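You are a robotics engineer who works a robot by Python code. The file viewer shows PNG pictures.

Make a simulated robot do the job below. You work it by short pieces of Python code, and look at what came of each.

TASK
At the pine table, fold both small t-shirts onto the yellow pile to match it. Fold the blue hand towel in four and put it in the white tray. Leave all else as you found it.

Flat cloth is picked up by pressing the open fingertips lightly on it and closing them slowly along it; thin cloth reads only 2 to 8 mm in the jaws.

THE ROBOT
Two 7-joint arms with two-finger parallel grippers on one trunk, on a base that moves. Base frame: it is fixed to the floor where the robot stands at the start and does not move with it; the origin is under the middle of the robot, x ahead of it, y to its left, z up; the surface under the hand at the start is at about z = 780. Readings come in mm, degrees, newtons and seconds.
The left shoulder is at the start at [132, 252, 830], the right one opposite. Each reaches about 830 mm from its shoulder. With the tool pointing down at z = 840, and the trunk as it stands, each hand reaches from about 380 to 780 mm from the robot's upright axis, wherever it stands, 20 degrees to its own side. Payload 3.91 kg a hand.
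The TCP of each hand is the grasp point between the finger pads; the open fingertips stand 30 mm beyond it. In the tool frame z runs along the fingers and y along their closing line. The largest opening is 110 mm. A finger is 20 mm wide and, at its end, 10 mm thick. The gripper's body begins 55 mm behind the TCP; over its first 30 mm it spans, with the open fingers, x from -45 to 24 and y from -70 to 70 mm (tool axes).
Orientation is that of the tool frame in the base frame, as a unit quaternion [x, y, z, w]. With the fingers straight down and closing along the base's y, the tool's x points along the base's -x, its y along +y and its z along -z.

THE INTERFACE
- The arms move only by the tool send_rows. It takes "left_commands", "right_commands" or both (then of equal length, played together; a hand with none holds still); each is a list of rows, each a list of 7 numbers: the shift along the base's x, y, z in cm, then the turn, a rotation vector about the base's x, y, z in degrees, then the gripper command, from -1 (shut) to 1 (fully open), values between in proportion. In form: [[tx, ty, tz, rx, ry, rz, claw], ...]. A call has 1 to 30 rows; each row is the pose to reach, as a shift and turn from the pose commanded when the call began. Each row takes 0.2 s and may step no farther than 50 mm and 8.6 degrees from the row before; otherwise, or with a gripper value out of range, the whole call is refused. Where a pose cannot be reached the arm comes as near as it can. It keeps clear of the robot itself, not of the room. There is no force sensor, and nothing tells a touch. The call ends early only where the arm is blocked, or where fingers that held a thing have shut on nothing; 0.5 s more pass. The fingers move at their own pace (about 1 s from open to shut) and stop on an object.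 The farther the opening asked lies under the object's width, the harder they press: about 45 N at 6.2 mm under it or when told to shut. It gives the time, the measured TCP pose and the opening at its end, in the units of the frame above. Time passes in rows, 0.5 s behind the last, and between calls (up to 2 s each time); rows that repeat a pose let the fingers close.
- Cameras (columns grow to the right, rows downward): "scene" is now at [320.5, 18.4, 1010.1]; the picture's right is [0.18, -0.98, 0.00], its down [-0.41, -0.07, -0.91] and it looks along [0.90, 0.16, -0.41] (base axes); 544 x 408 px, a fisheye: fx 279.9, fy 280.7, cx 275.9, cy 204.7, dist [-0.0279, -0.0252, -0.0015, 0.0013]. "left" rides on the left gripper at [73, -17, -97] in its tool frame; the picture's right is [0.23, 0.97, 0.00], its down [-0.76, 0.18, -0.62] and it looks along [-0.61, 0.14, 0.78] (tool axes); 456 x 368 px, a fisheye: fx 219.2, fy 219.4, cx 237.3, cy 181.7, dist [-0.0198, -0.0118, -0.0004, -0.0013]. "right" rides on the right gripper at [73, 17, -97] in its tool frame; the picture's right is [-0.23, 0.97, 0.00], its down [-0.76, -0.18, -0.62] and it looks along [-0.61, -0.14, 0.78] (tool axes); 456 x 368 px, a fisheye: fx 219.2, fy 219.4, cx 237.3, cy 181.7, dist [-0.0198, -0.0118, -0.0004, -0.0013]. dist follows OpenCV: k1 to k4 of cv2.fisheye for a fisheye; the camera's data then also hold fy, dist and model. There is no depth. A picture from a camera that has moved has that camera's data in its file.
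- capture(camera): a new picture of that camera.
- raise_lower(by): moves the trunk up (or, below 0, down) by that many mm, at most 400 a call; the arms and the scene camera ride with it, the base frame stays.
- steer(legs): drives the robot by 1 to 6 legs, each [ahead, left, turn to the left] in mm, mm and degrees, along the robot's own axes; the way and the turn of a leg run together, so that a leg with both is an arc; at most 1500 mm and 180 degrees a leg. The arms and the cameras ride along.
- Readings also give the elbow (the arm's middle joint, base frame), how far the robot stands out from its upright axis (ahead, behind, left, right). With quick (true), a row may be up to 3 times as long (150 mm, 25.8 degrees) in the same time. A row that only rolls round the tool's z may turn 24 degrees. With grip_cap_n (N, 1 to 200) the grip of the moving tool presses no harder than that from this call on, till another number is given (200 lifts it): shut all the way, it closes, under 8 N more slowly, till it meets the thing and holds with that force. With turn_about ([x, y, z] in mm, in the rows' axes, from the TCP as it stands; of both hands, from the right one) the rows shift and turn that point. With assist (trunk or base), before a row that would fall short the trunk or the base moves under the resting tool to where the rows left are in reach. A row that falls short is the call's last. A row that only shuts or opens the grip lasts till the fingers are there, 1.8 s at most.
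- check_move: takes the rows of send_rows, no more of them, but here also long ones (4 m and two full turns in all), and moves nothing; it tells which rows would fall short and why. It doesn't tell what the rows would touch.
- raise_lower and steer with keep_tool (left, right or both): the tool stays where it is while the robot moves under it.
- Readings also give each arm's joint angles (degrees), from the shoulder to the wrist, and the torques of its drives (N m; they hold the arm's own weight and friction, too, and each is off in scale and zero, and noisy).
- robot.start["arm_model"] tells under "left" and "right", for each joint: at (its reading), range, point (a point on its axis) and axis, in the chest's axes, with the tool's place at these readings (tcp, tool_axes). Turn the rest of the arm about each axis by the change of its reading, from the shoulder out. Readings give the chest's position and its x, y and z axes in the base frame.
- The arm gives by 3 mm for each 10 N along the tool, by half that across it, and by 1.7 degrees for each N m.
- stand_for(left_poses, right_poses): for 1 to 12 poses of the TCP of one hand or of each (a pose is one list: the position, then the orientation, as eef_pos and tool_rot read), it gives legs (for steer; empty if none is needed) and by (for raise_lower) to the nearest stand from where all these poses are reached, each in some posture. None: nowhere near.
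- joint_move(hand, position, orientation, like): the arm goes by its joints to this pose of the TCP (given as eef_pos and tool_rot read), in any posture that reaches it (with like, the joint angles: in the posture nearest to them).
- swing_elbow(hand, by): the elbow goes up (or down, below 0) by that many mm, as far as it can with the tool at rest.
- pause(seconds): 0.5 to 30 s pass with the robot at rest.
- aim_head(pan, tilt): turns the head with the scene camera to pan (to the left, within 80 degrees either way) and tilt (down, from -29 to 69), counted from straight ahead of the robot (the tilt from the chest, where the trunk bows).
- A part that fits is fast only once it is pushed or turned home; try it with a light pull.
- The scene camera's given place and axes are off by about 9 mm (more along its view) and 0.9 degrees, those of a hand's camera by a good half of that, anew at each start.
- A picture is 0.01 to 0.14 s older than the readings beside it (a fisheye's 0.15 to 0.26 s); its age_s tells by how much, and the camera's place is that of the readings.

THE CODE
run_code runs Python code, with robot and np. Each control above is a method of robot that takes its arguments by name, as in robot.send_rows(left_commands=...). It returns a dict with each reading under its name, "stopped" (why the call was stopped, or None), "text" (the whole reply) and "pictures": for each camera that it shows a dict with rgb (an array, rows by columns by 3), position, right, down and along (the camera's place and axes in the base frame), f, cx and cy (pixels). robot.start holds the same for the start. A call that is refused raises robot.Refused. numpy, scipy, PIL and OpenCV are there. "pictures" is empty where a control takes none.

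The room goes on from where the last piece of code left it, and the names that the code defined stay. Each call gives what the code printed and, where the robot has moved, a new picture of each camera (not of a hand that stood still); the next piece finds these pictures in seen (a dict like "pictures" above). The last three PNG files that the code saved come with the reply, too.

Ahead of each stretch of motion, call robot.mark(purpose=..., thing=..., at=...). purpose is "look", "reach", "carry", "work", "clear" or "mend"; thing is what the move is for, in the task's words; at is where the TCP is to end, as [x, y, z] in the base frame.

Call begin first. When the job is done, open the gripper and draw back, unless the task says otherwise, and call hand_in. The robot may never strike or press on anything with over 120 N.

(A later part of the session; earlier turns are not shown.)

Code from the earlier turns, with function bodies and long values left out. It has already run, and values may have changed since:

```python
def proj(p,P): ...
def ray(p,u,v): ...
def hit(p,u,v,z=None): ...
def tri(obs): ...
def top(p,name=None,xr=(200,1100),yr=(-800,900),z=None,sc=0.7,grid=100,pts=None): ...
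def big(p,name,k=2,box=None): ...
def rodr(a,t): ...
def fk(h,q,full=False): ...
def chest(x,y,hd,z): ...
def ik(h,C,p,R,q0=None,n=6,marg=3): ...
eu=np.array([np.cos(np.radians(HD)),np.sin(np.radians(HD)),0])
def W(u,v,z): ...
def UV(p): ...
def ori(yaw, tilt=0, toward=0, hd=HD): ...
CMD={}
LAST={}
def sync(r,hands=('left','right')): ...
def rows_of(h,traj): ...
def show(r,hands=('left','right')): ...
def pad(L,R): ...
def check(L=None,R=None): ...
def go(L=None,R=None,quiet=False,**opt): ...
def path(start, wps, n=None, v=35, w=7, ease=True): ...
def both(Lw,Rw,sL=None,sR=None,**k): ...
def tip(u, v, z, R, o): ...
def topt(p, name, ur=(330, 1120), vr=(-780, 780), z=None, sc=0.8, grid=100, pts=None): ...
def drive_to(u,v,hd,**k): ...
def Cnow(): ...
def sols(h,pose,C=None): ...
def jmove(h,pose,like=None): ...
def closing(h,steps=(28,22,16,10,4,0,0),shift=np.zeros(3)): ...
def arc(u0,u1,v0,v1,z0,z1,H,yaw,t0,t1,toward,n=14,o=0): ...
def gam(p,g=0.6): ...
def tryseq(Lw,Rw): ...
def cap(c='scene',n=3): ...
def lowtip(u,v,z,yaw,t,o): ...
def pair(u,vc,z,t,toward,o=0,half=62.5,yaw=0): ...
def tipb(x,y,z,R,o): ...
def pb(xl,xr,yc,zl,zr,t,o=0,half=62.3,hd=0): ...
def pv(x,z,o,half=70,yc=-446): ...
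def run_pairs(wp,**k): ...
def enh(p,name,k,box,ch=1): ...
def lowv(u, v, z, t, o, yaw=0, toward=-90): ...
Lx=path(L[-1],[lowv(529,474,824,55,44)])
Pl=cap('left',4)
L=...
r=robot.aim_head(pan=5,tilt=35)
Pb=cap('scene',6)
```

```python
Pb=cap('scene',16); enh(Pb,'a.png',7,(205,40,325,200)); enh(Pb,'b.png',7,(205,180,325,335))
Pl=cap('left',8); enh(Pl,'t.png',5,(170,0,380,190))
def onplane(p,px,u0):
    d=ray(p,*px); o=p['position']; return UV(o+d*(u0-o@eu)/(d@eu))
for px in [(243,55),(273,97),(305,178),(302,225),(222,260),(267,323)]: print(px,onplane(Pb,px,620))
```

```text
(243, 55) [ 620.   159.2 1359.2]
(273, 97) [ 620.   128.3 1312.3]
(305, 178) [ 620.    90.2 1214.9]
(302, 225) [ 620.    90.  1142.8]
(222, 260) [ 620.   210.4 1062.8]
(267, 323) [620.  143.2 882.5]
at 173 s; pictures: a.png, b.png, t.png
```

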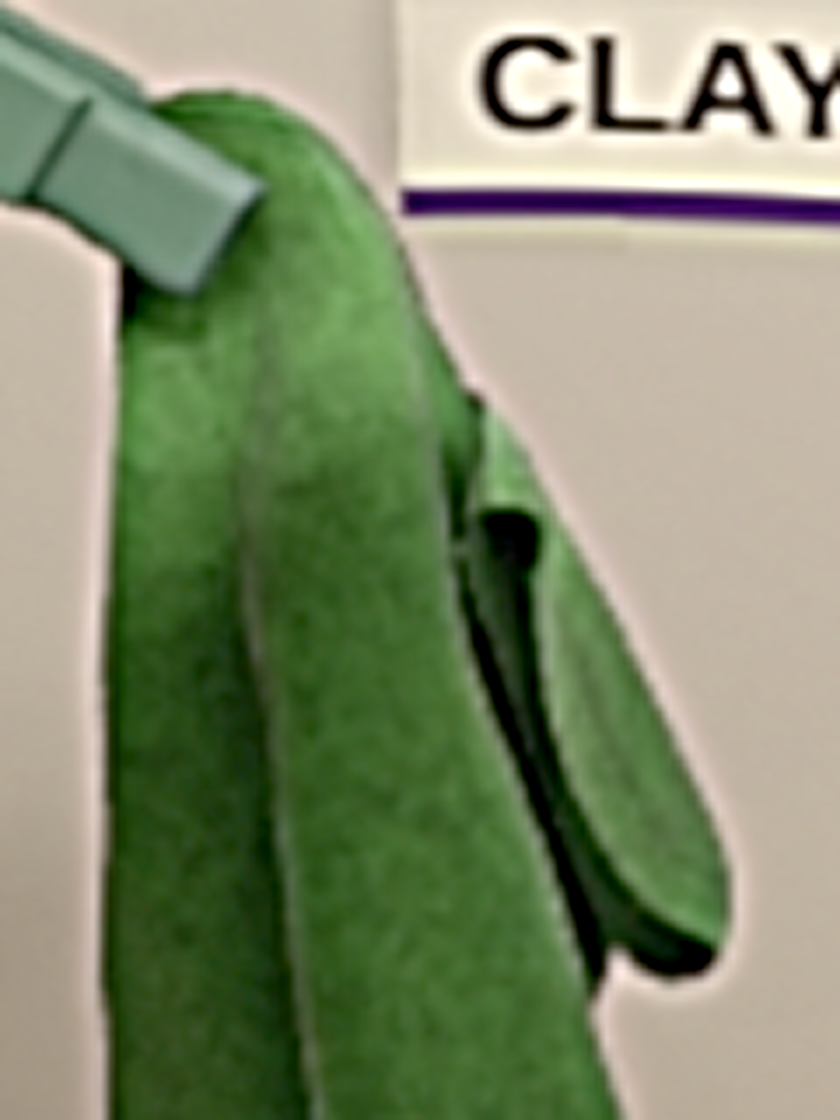

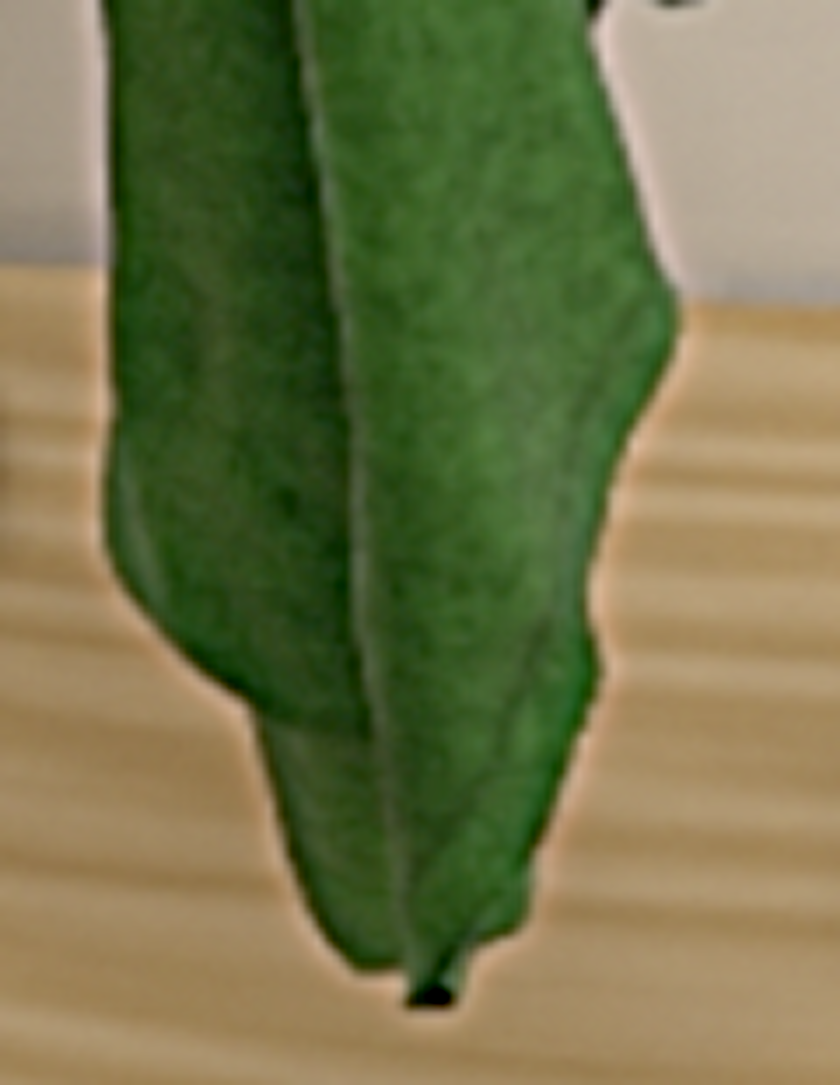

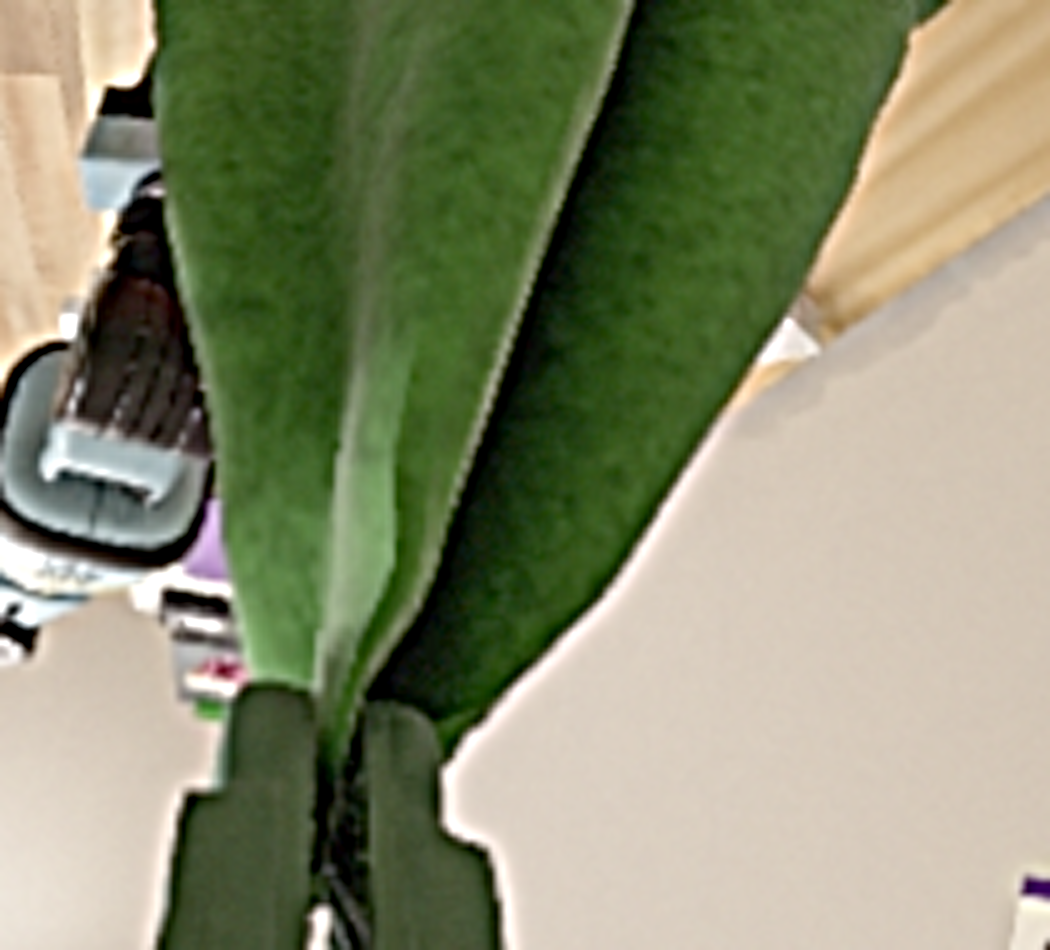

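```python
robot.mark(purpose='reach',thing='green t-shirt, lowest hem corner',at=tip(575,140,965,ori(90,80,90),50)[0].tolist())
L=path(CMD['right'],[tip(565,-40,965,ori(90,35,90),60),tip(575,50,965,ori(90,78,90),60)],v=35,w=8)
if 'every row' in check(None,L): r=go(None,L)
Pb=cap('scene',6); Pr=cap('right',8); enh(Pr,'a.png',4,(100,0,380,230)); enh(Pb,'b.png',7,(215,240,355,345))
```

```text
check: every row is in reach
t 176.5
right uvz [575.4  21.  971.3] err [0.3 0.3 0.1] 0.2 open 60.0 q [72, 50, -72, 108, 140, -35, -82] tq [13.76, 4.01, 9.38, 3.67, 0.64, 0.29]
at 184 s; pictures: scene, right, a.png, b.png
```

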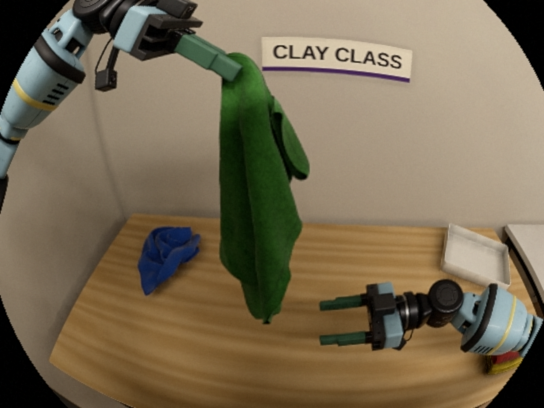

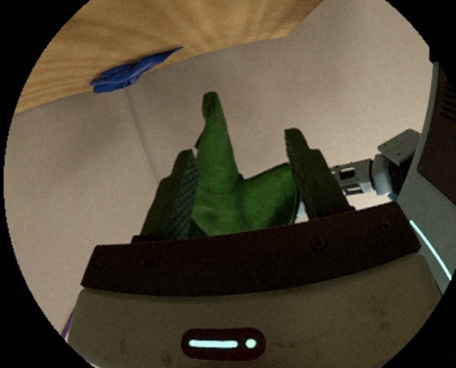

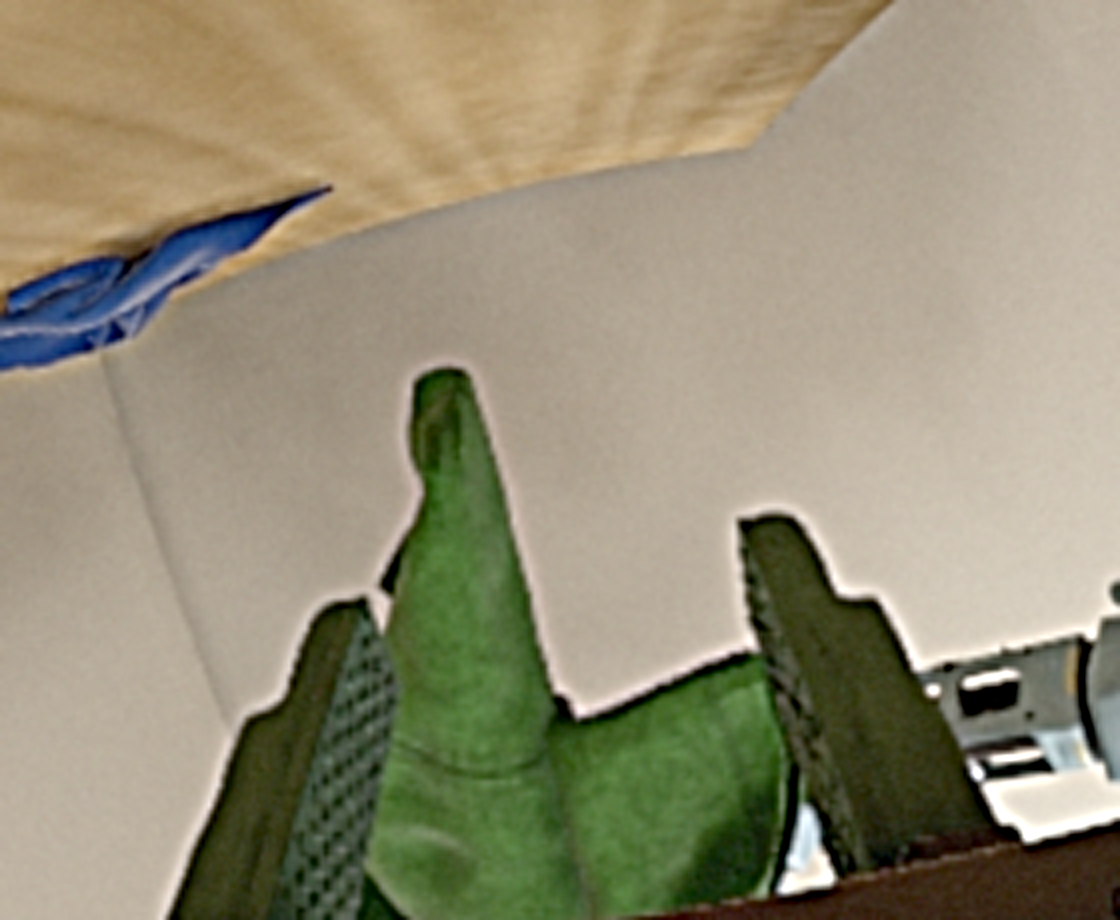

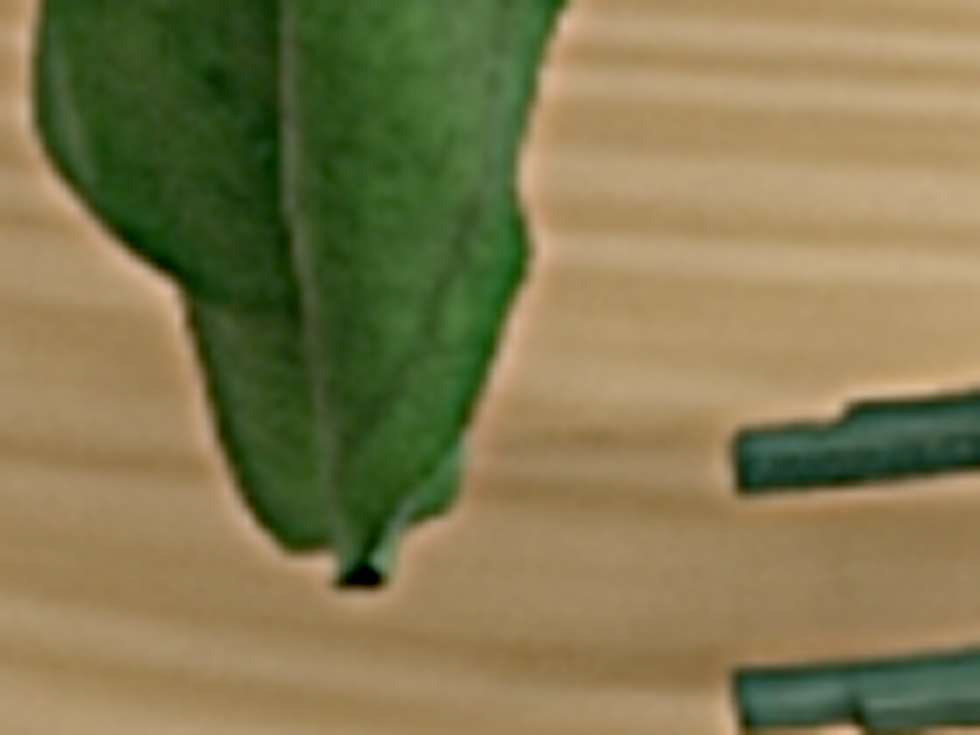

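```python
for nm,a,b in [('H2',(266,323),(290,163.5)),('sleeve tip',(278,313),(210,92)),('armpit/side',(250,281),(243,180))]:
    X,e=tri([(Pb,*a),(Pr,*b)]); print(nm,UV(X),e)
enh(Pr,'a.png',9,(225,130,330,235))
```

```text
H2 [ 535.6  132.9 1019.4] [2.9, 2.9]
sleeve tip [605.8 122.2 929.1] [9.4, 9.4]
armpit/side [ 594.7  163.9 1044. ] [2.7, 2.7]
at 184 s; pictures: a.png
```

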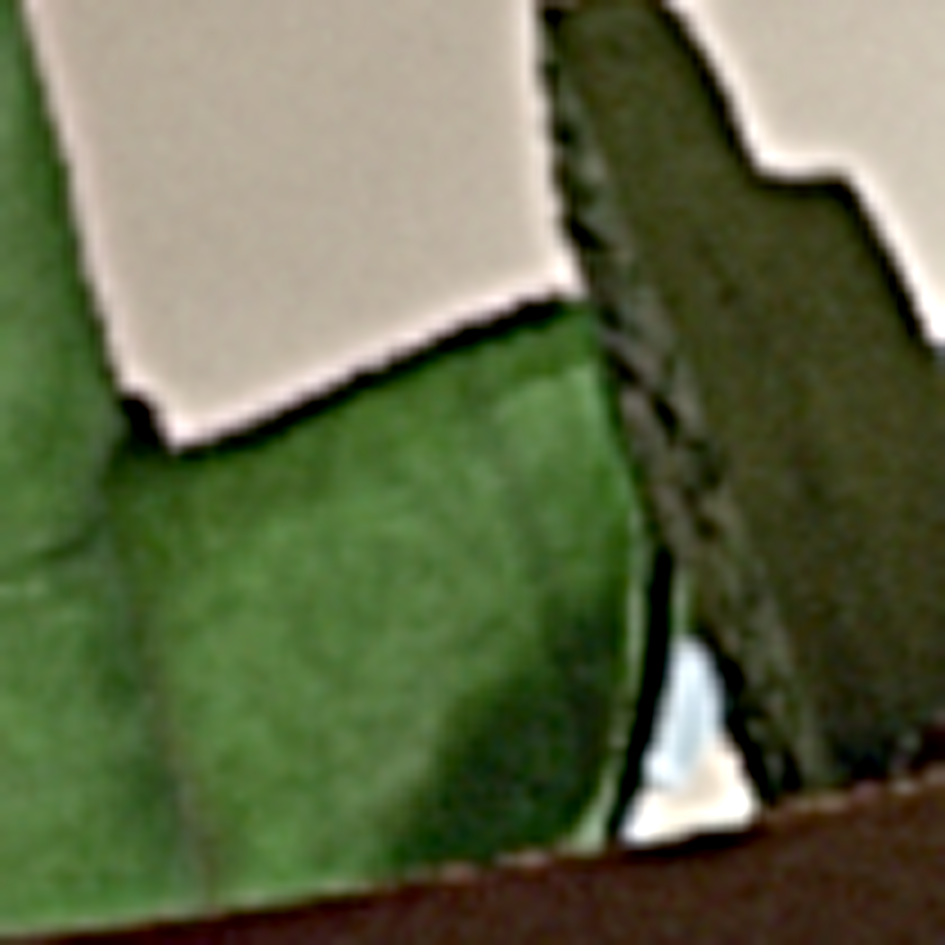

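```python
G=ori(25,85,25)
L=path(CMD['right'],[tip(530,70,1000,ori(55,82,55),60),tip(505,118,1034,G,56)],v=30,w=8)
Lx=path(L[-1],[tip(562,144,1036,G,50)])
if 'every row' in check(None,L+Lx): r=go(None,L)
Pr0=Pr
Pb=cap('scene',4); Pr=cap('right',6); enh(Pr,'a.png',4,(100,0,380,230)); enh(Pb,'b.png',6,(215,200,385,380))
```

```text
check: right hand would fall short: row 7, 8, 9, 10, 11, 12 (row 7: joint 4 at its end (1 is at the shoulder); short by 7.0 mm and 3.0 degrees; another posture of the arm reaches the last pose; with assist the robot looks for a place from which the rows are in reach)
at 193 s; pictures: scene, a.png, b.png
```

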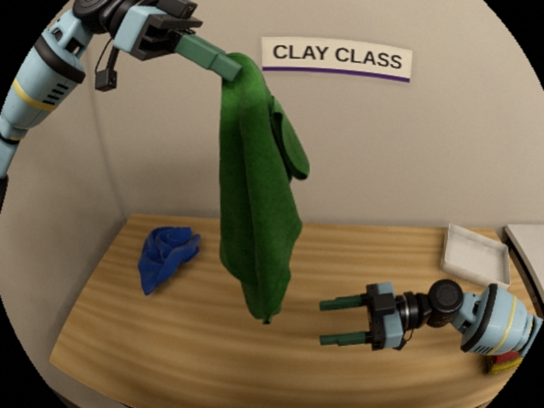

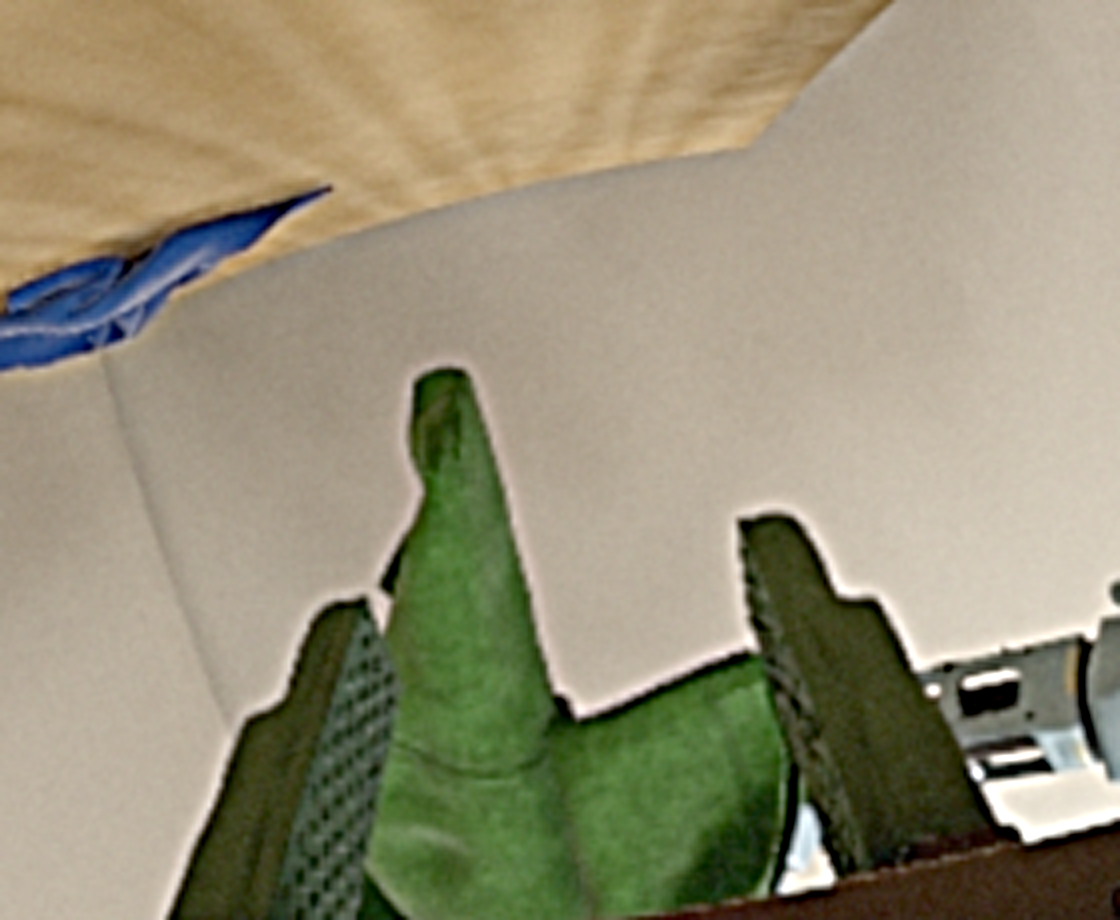

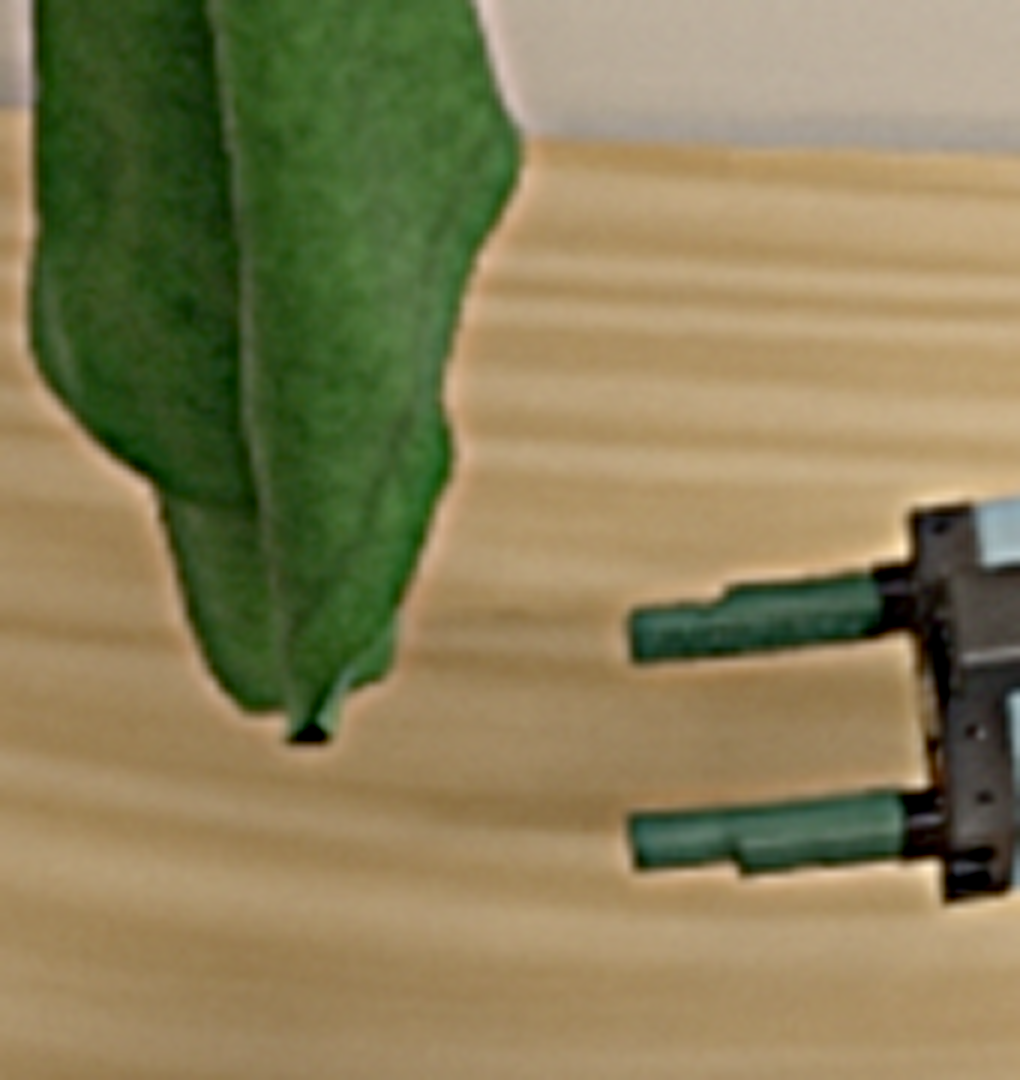

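```python
du=100
Lh,R=both([tip(620+du,170,1340,ori(-90,55,-90),0)],[tip(580,70,1000,ori(55,82,55),60),tip(505+du,118,1034,G,56)],n=12)
Rx=path(R[-1],[tip(562+du,144,1036,G,50)])
if 'every row' in check(Lh,R+Rx): r=go(Lh,R)
Pb=cap('scene',4); Pr=cap('right',6); enh(Pr,'a.png',4,(100,0,380,230)); enh(Pb,'b.png',6,(215,170,385,350))
```

```text
check: every row is in reach
t 198.5
left uvz [ 720.   195.2 1357. ] err [-0.   0.6 -0.2] 0.2 open 4.8 q [129, 26, -69, 55, 132, -87, -46] tq [20.23, -0.34, 6.39, 0.55, 0.68, 0.56]
right uvz [ 577.8  106.3 1037.2] err [-0.2  0.9  0.6] 0.4 open 56.8 q [91, 24, -101, 132, 158, 85, -89] tq [13.9, 0.81, 8.0, 3.06, -0.93, 0.0]
at 204 s; pictures: scene, right, left, a.png, b.png
```

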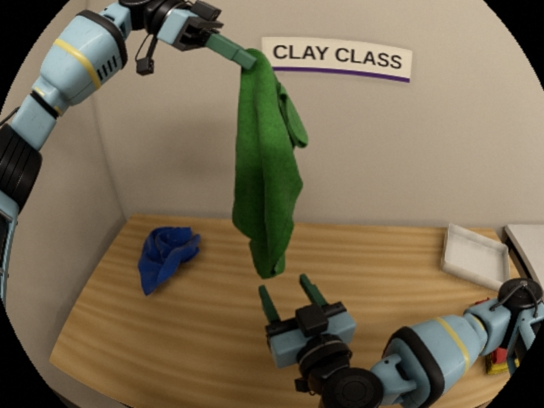

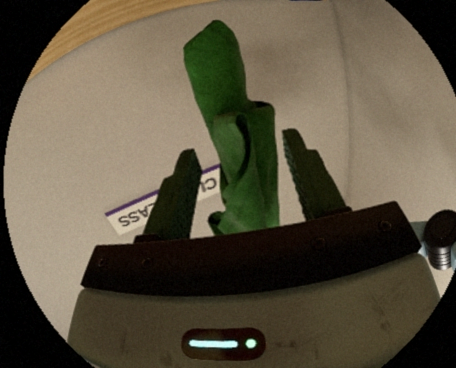

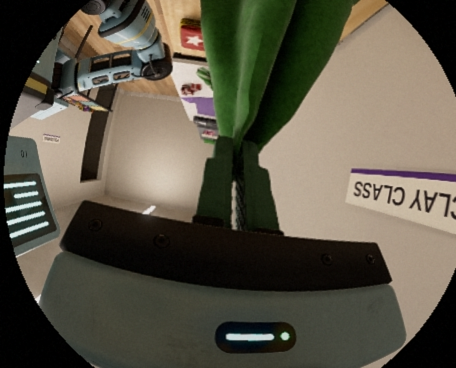

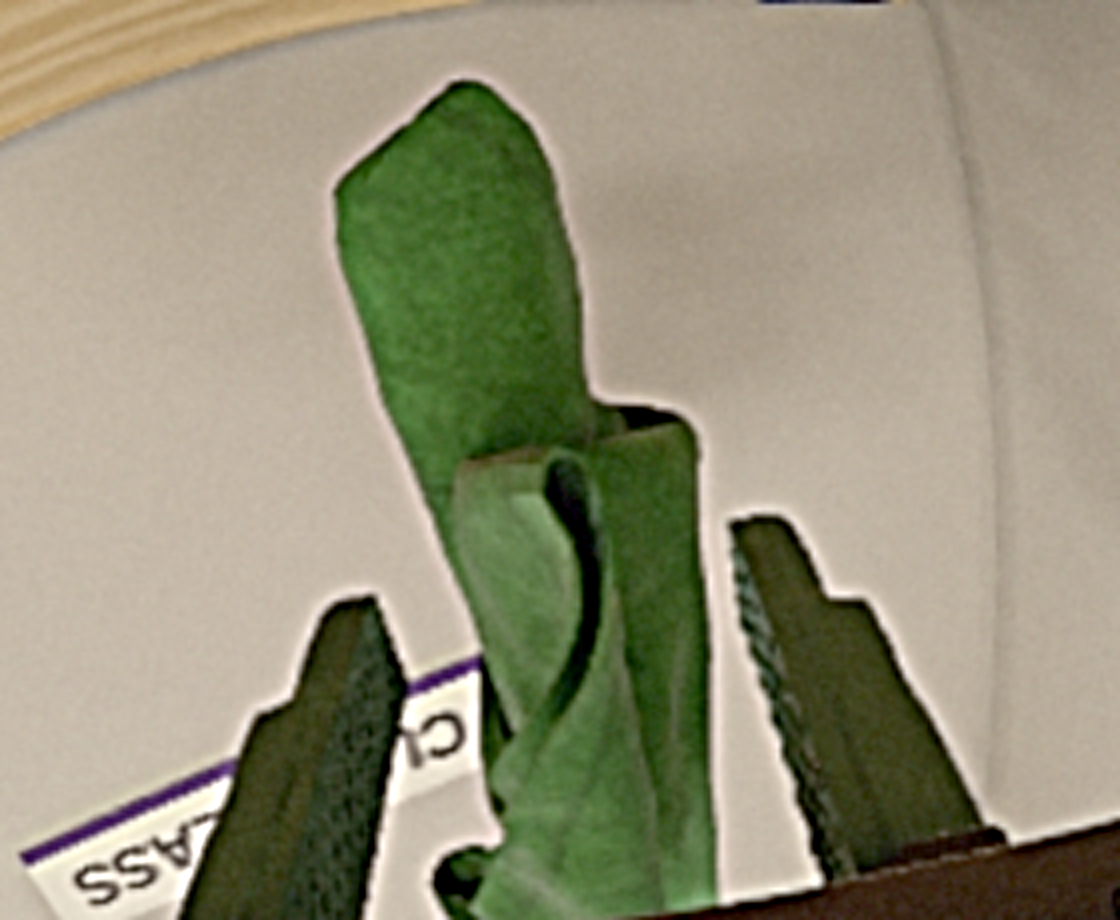

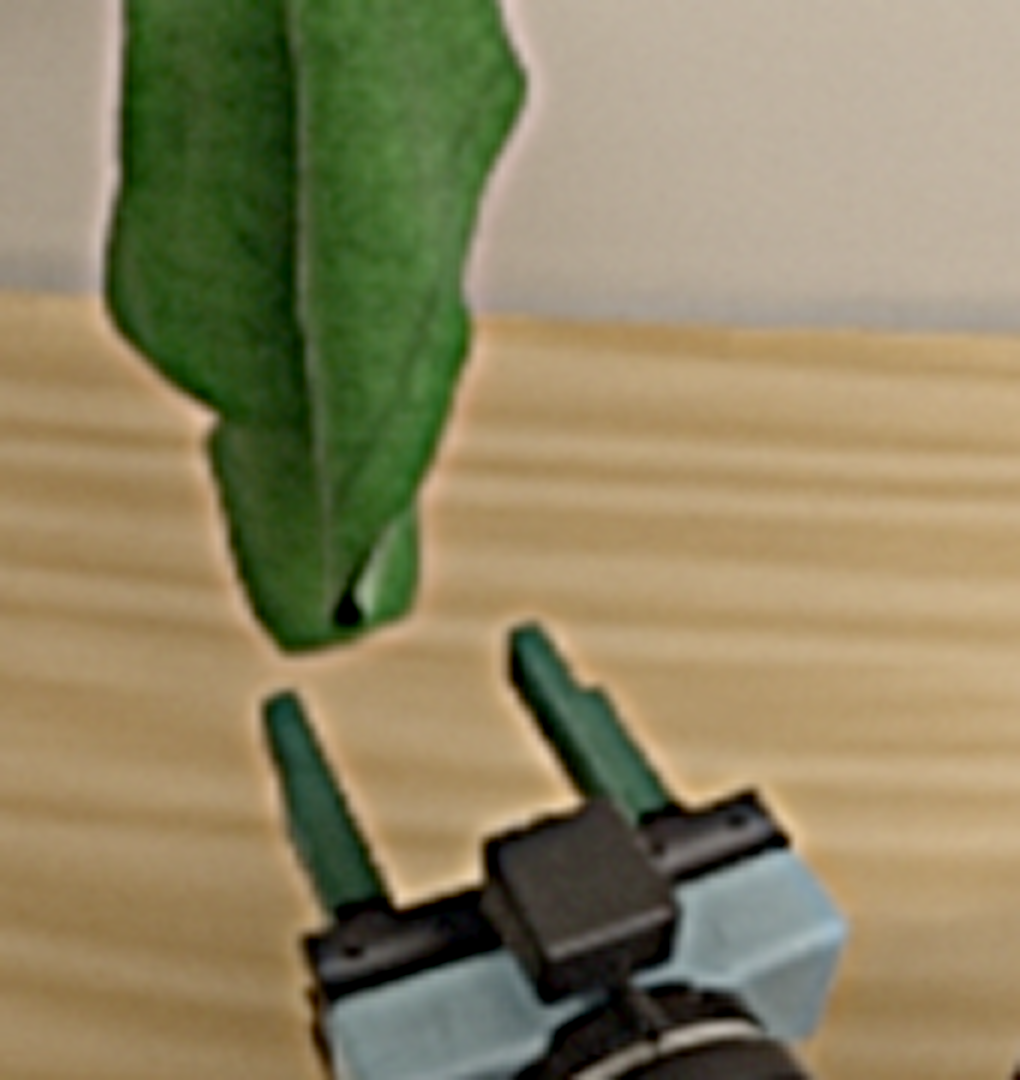

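```python
X,e=tri([(Pb,272.4,273.3),(Pr,241,112.5)]); print(UV(X),e)
Xr=CMD['right'][1].inv().apply(X-np.array(LAST['right_eef_pos'])); print('in tool',Xr.round(1))
c=UV(X); d=np.array([np.cos(np.radians(25)),np.sin(np.radians(25))]); n=np.array([-d[1],d[0]])
t=c[:2]+d*30-n*4
R=path(CMD['right'],[tip(*(c[:2]-d*5-n*4),c[2]+17,G,54),tip(*t,c[2]+17,G,48)],v=16)
R+=[tip(t[0],t[1],c[2]+17+0.3*i,G,o) for i,o in enumerate((34,20,8,0,0))]
if abs(c[0]-635)<15 and 'every row' in check(None,R): r=go(None,R)
Pb=cap('scene',4); Pr=cap('right',4); enh(Pr,'a.png',4,(100,0,380,230)); enh(Pb,'b.png',6,(215,170,385,350))
```

```text
[ 637.5  134.9 1019.2] [2.4, 2.4]
in tool [12.2  0.7 67.5]
check: every row is in reach
t 210.9
right uvz [ 639.6  131.9 1039.6] err [ 0.2  0.6 -0.4] 0.2 open 2.8 q [93, 21, -98, 120, 163, 75, -87] tq [15.51, 0.04, 9.14, 2.45, -0.96, 0.12]
at 216 s; pictures: scene, right, a.png, b.png
```

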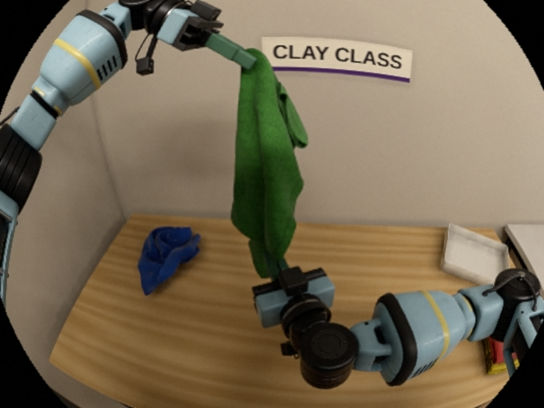

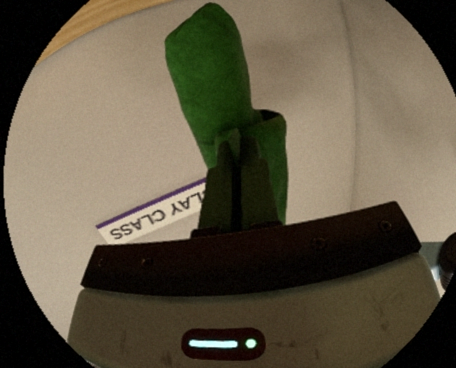

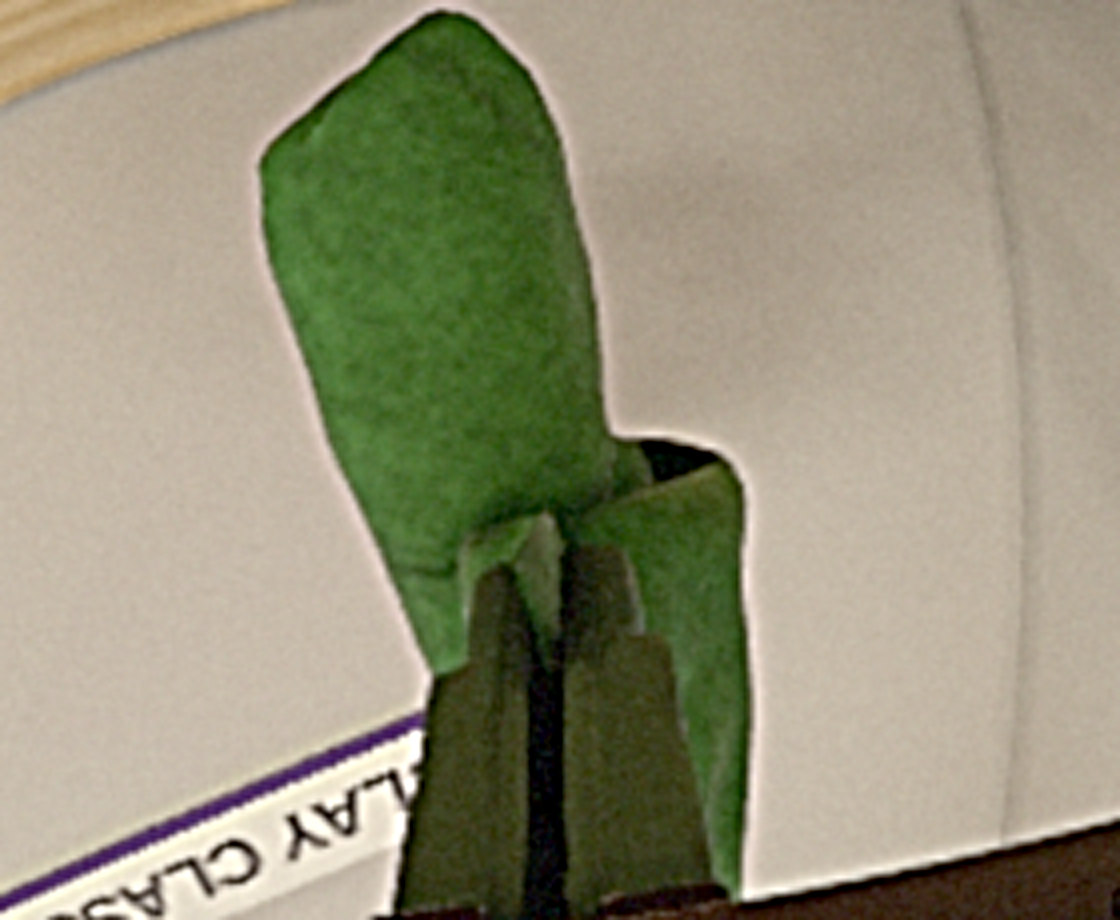

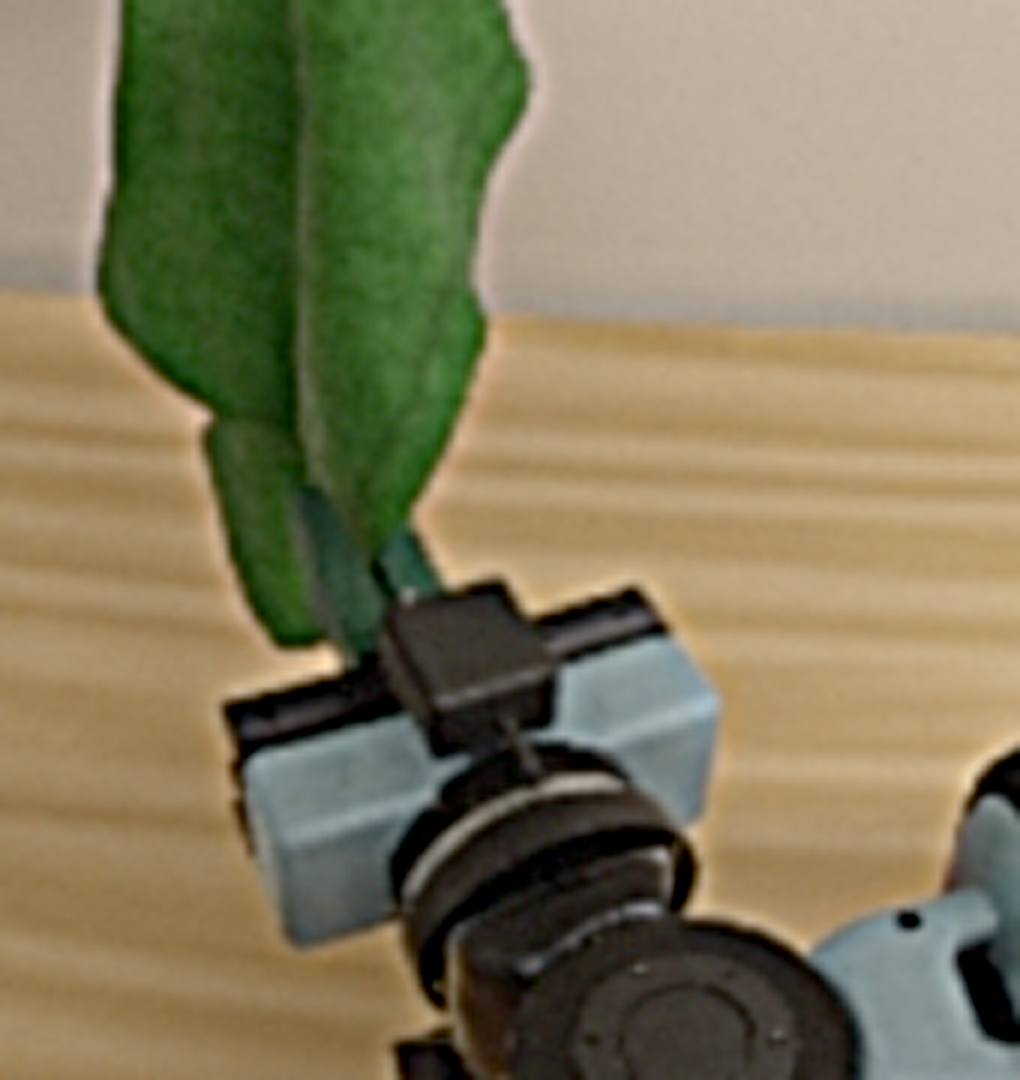

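```python
robot.mark(purpose='work',thing='green t-shirt, spread between the hands',at=tip(620,-80,1300,ori(90,30,90),0)[0].tolist())
L,R=both([tip(700,185,1330,ori(-90,55,-90),0),tip(670,200,1315,ori(-90,55,-90),0),tip(630,215,1300,ori(-90,55,-90),0)],[tip(655,60,1075,ori(70,80,70),0),tip(640,-30,1160,ori(90,60,90),0),tip(620,-75,1300,ori(90,35,90),0)],v=30,w=6.5)
if 'every row' in check(L,R): r=go(L,R)
Pb=cap('scene',6); enh(Pb,'b.png',3,(130,30,480,380))
```

```text
check: every row is in reach
t 221.2
left uvz [ 629.7  239.8 1316.5] err [-0.3  0.1 -0.7] 0.2 open 4.8 q [124, 46, -68, 88, 135, -78, -36] tq [17.2, -1.63, 7.71, -1.5, 0.49, 0.44]
right uvz [ 619.9  -91.4 1324.7] err [-0.2  0.8  0.1] 0.3 open 2.8 q [146, 44, -92, 83, 138, -89, -41] tq [14.97, -1.89, 8.5, -2.58, 0.39, 0.5]
at 223 s; pictures: scene, right, left, b.png
```

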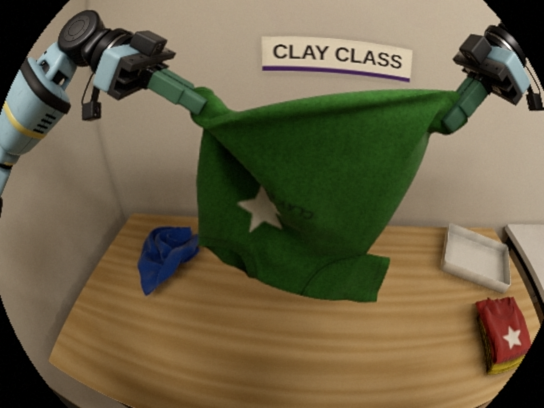

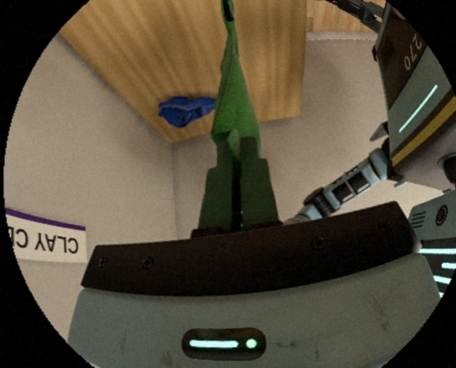

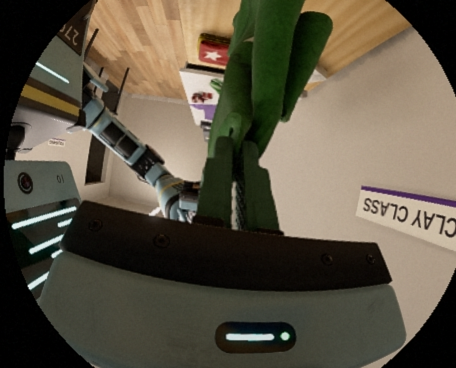

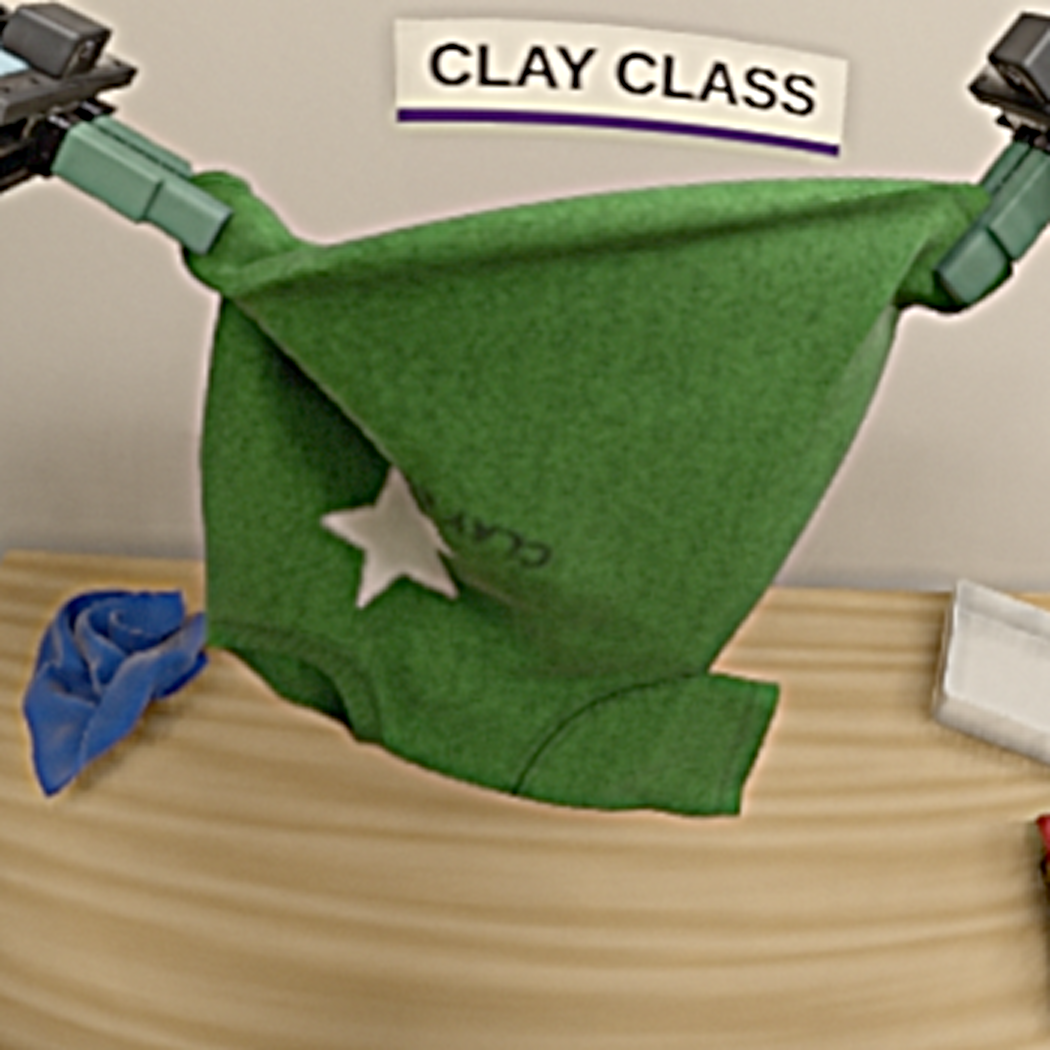

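```python
robot.mark(purpose='work',thing='green t-shirt, let it hang from one hem corner',at=tip(640,250,1060,ori(-90,70,-90),60)[0].tolist())
L,R=both([tip(635,190,1180,ori(-90,62,-90),0),tip(650,130,1075,ori(-90,70,-90),0)],[tip(640,-30,1335,ori(90,35,90),0),tip(660,10,1360,ori(90,35,90),0)],v=32,w=6.5)
L+=[tip(650,131,1074,ori(-90,70,-90),30),tip(650,135,1073,ori(-90,70,-90),56)]
L+=path(L[-1],[tip(645,230,1055,ori(-90,78,-90),56)],v=35)
if 'every row' in check(L,R): r=go(L,R)
Pb=cap('scene',8); enh(Pb,'b.png',3.5,(190,20,450,350)); Pl=cap('left',6); enh(Pl,'a.png',4,(100,0,380,230))
```

```text
check: every row is in reach
t 226.8
left uvz [ 644.6  260.2 1061.1] err [-0.5  0.8 -0.1] 0.1 open 56.0 q [79, 56, -62, 96, 146, -56, -78] tq [15.54, 4.2, 8.5, 2.12, 0.83, 0.14]
right uvz [ 659.9   -7.2 1384.6] err [-0.1  0.   0. ] 0.1 open 2.8 q [147, 24, -90, 59, 138, -94, -41] tq [17.46, -0.33, 7.33, -2.61, 0.45, 0.5]
at 230 s; pictures: scene, right, left, b.png, a.png
```

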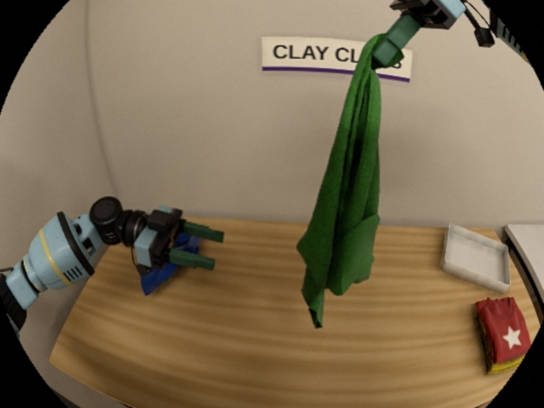

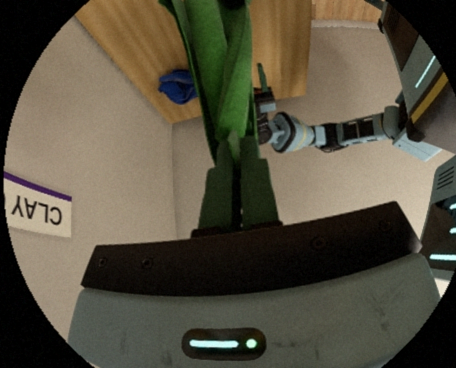

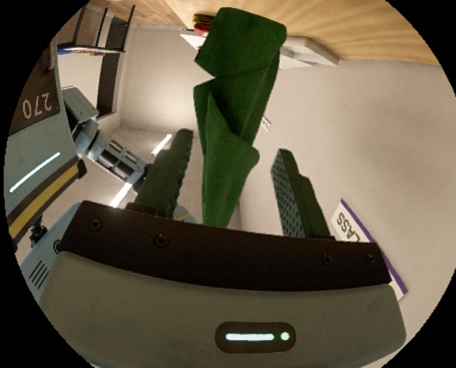

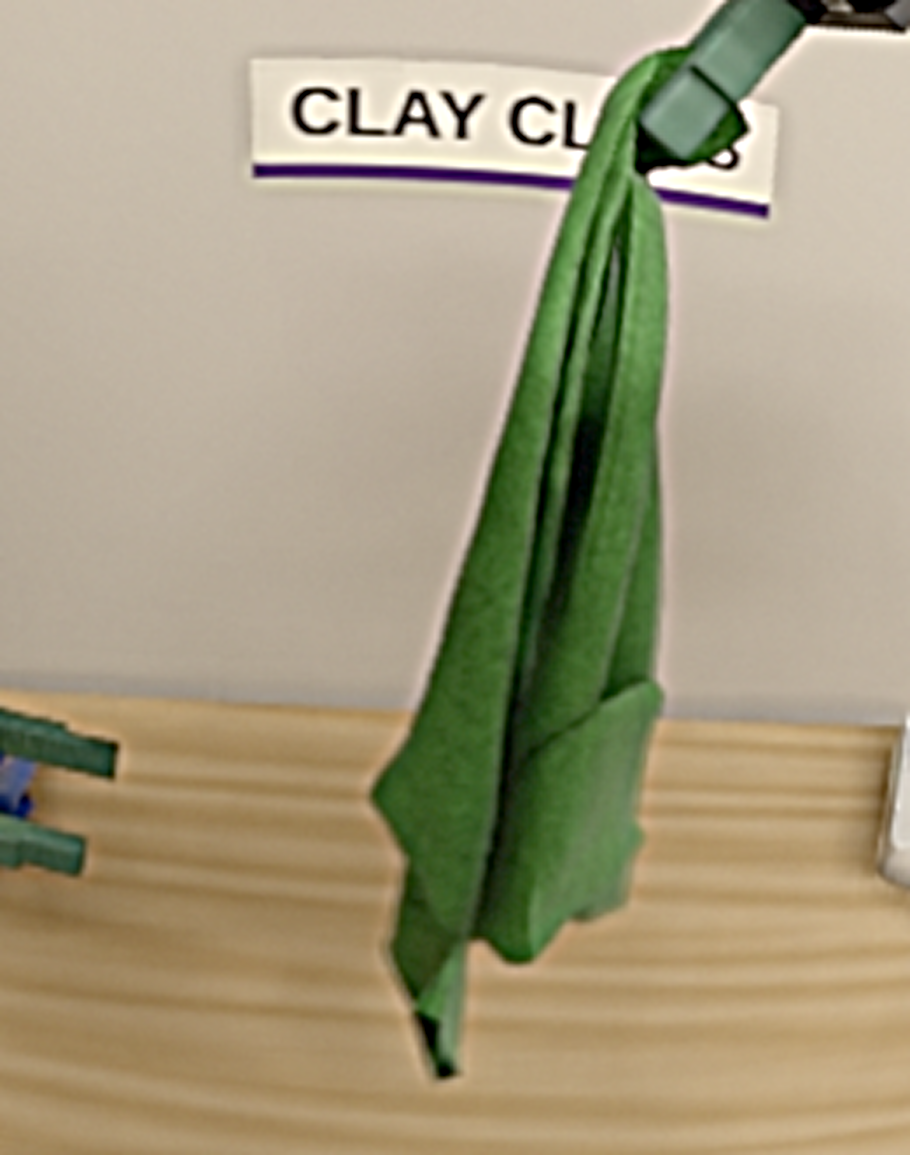

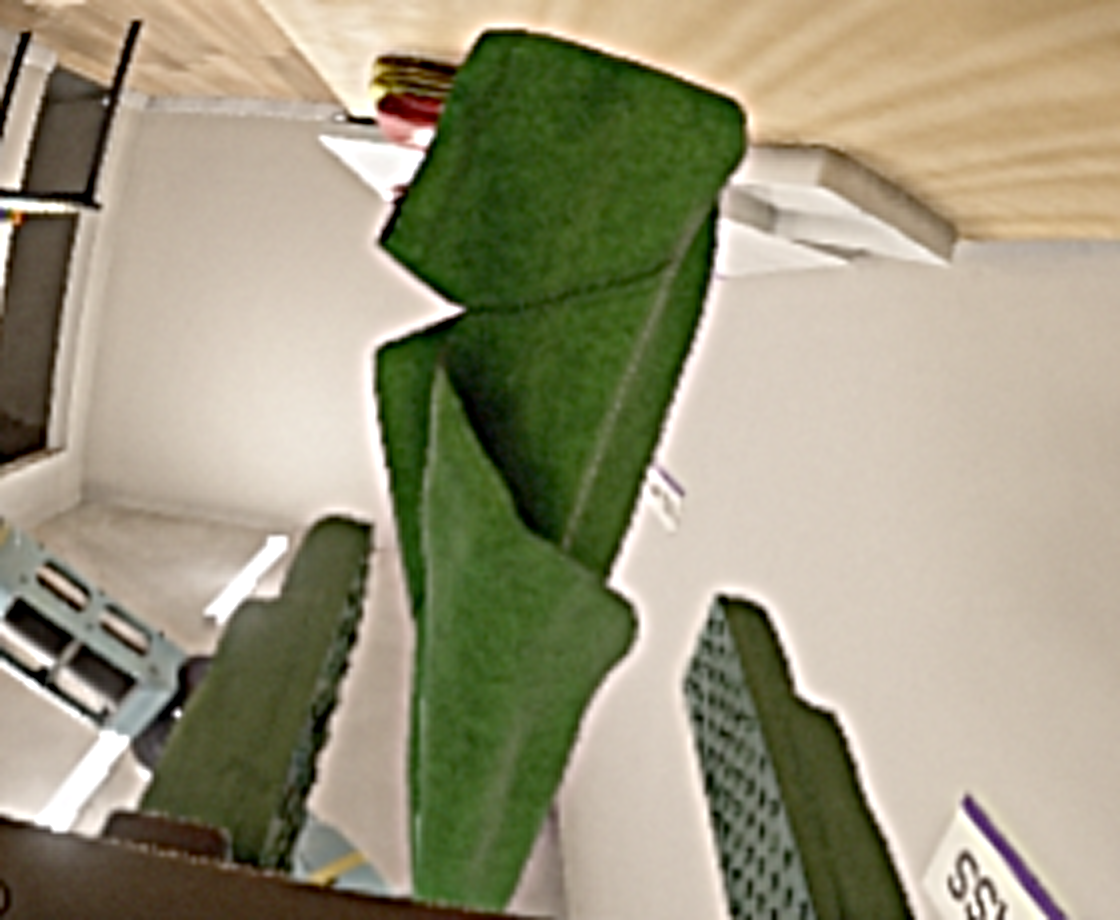

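```python
Pb=cap('scene',6); Pl=cap('left',6)
for nm,a,b in [('H1',(296.3,247),(258.5,156)),('seam',(305.5,263),(232,132)),('seam2',(316,296),(210,90)),('sleeve low',(301,290),(195,60))]:
    X,e=tri([(Pb,*a),(Pl,*b)]); print(nm,UV(X),e)
enh(Pl,'a.png',8,(180,90,300,230)); enh(Pb,'b.png',8,(275,200,355,330))
```

```text
H1 [ 674.7  103.5 1078.5] [22.6, 22.6]
seam [ 641.4   82.6 1067. ] [14.6, 14.6]
seam2 [ 603.2   59.1 1023.6] [9.2, 9.2]
sleeve low [ 598.5   85.9 1002.1] [16.6, 16.6]
at 230 s; pictures: a.png, b.png
```

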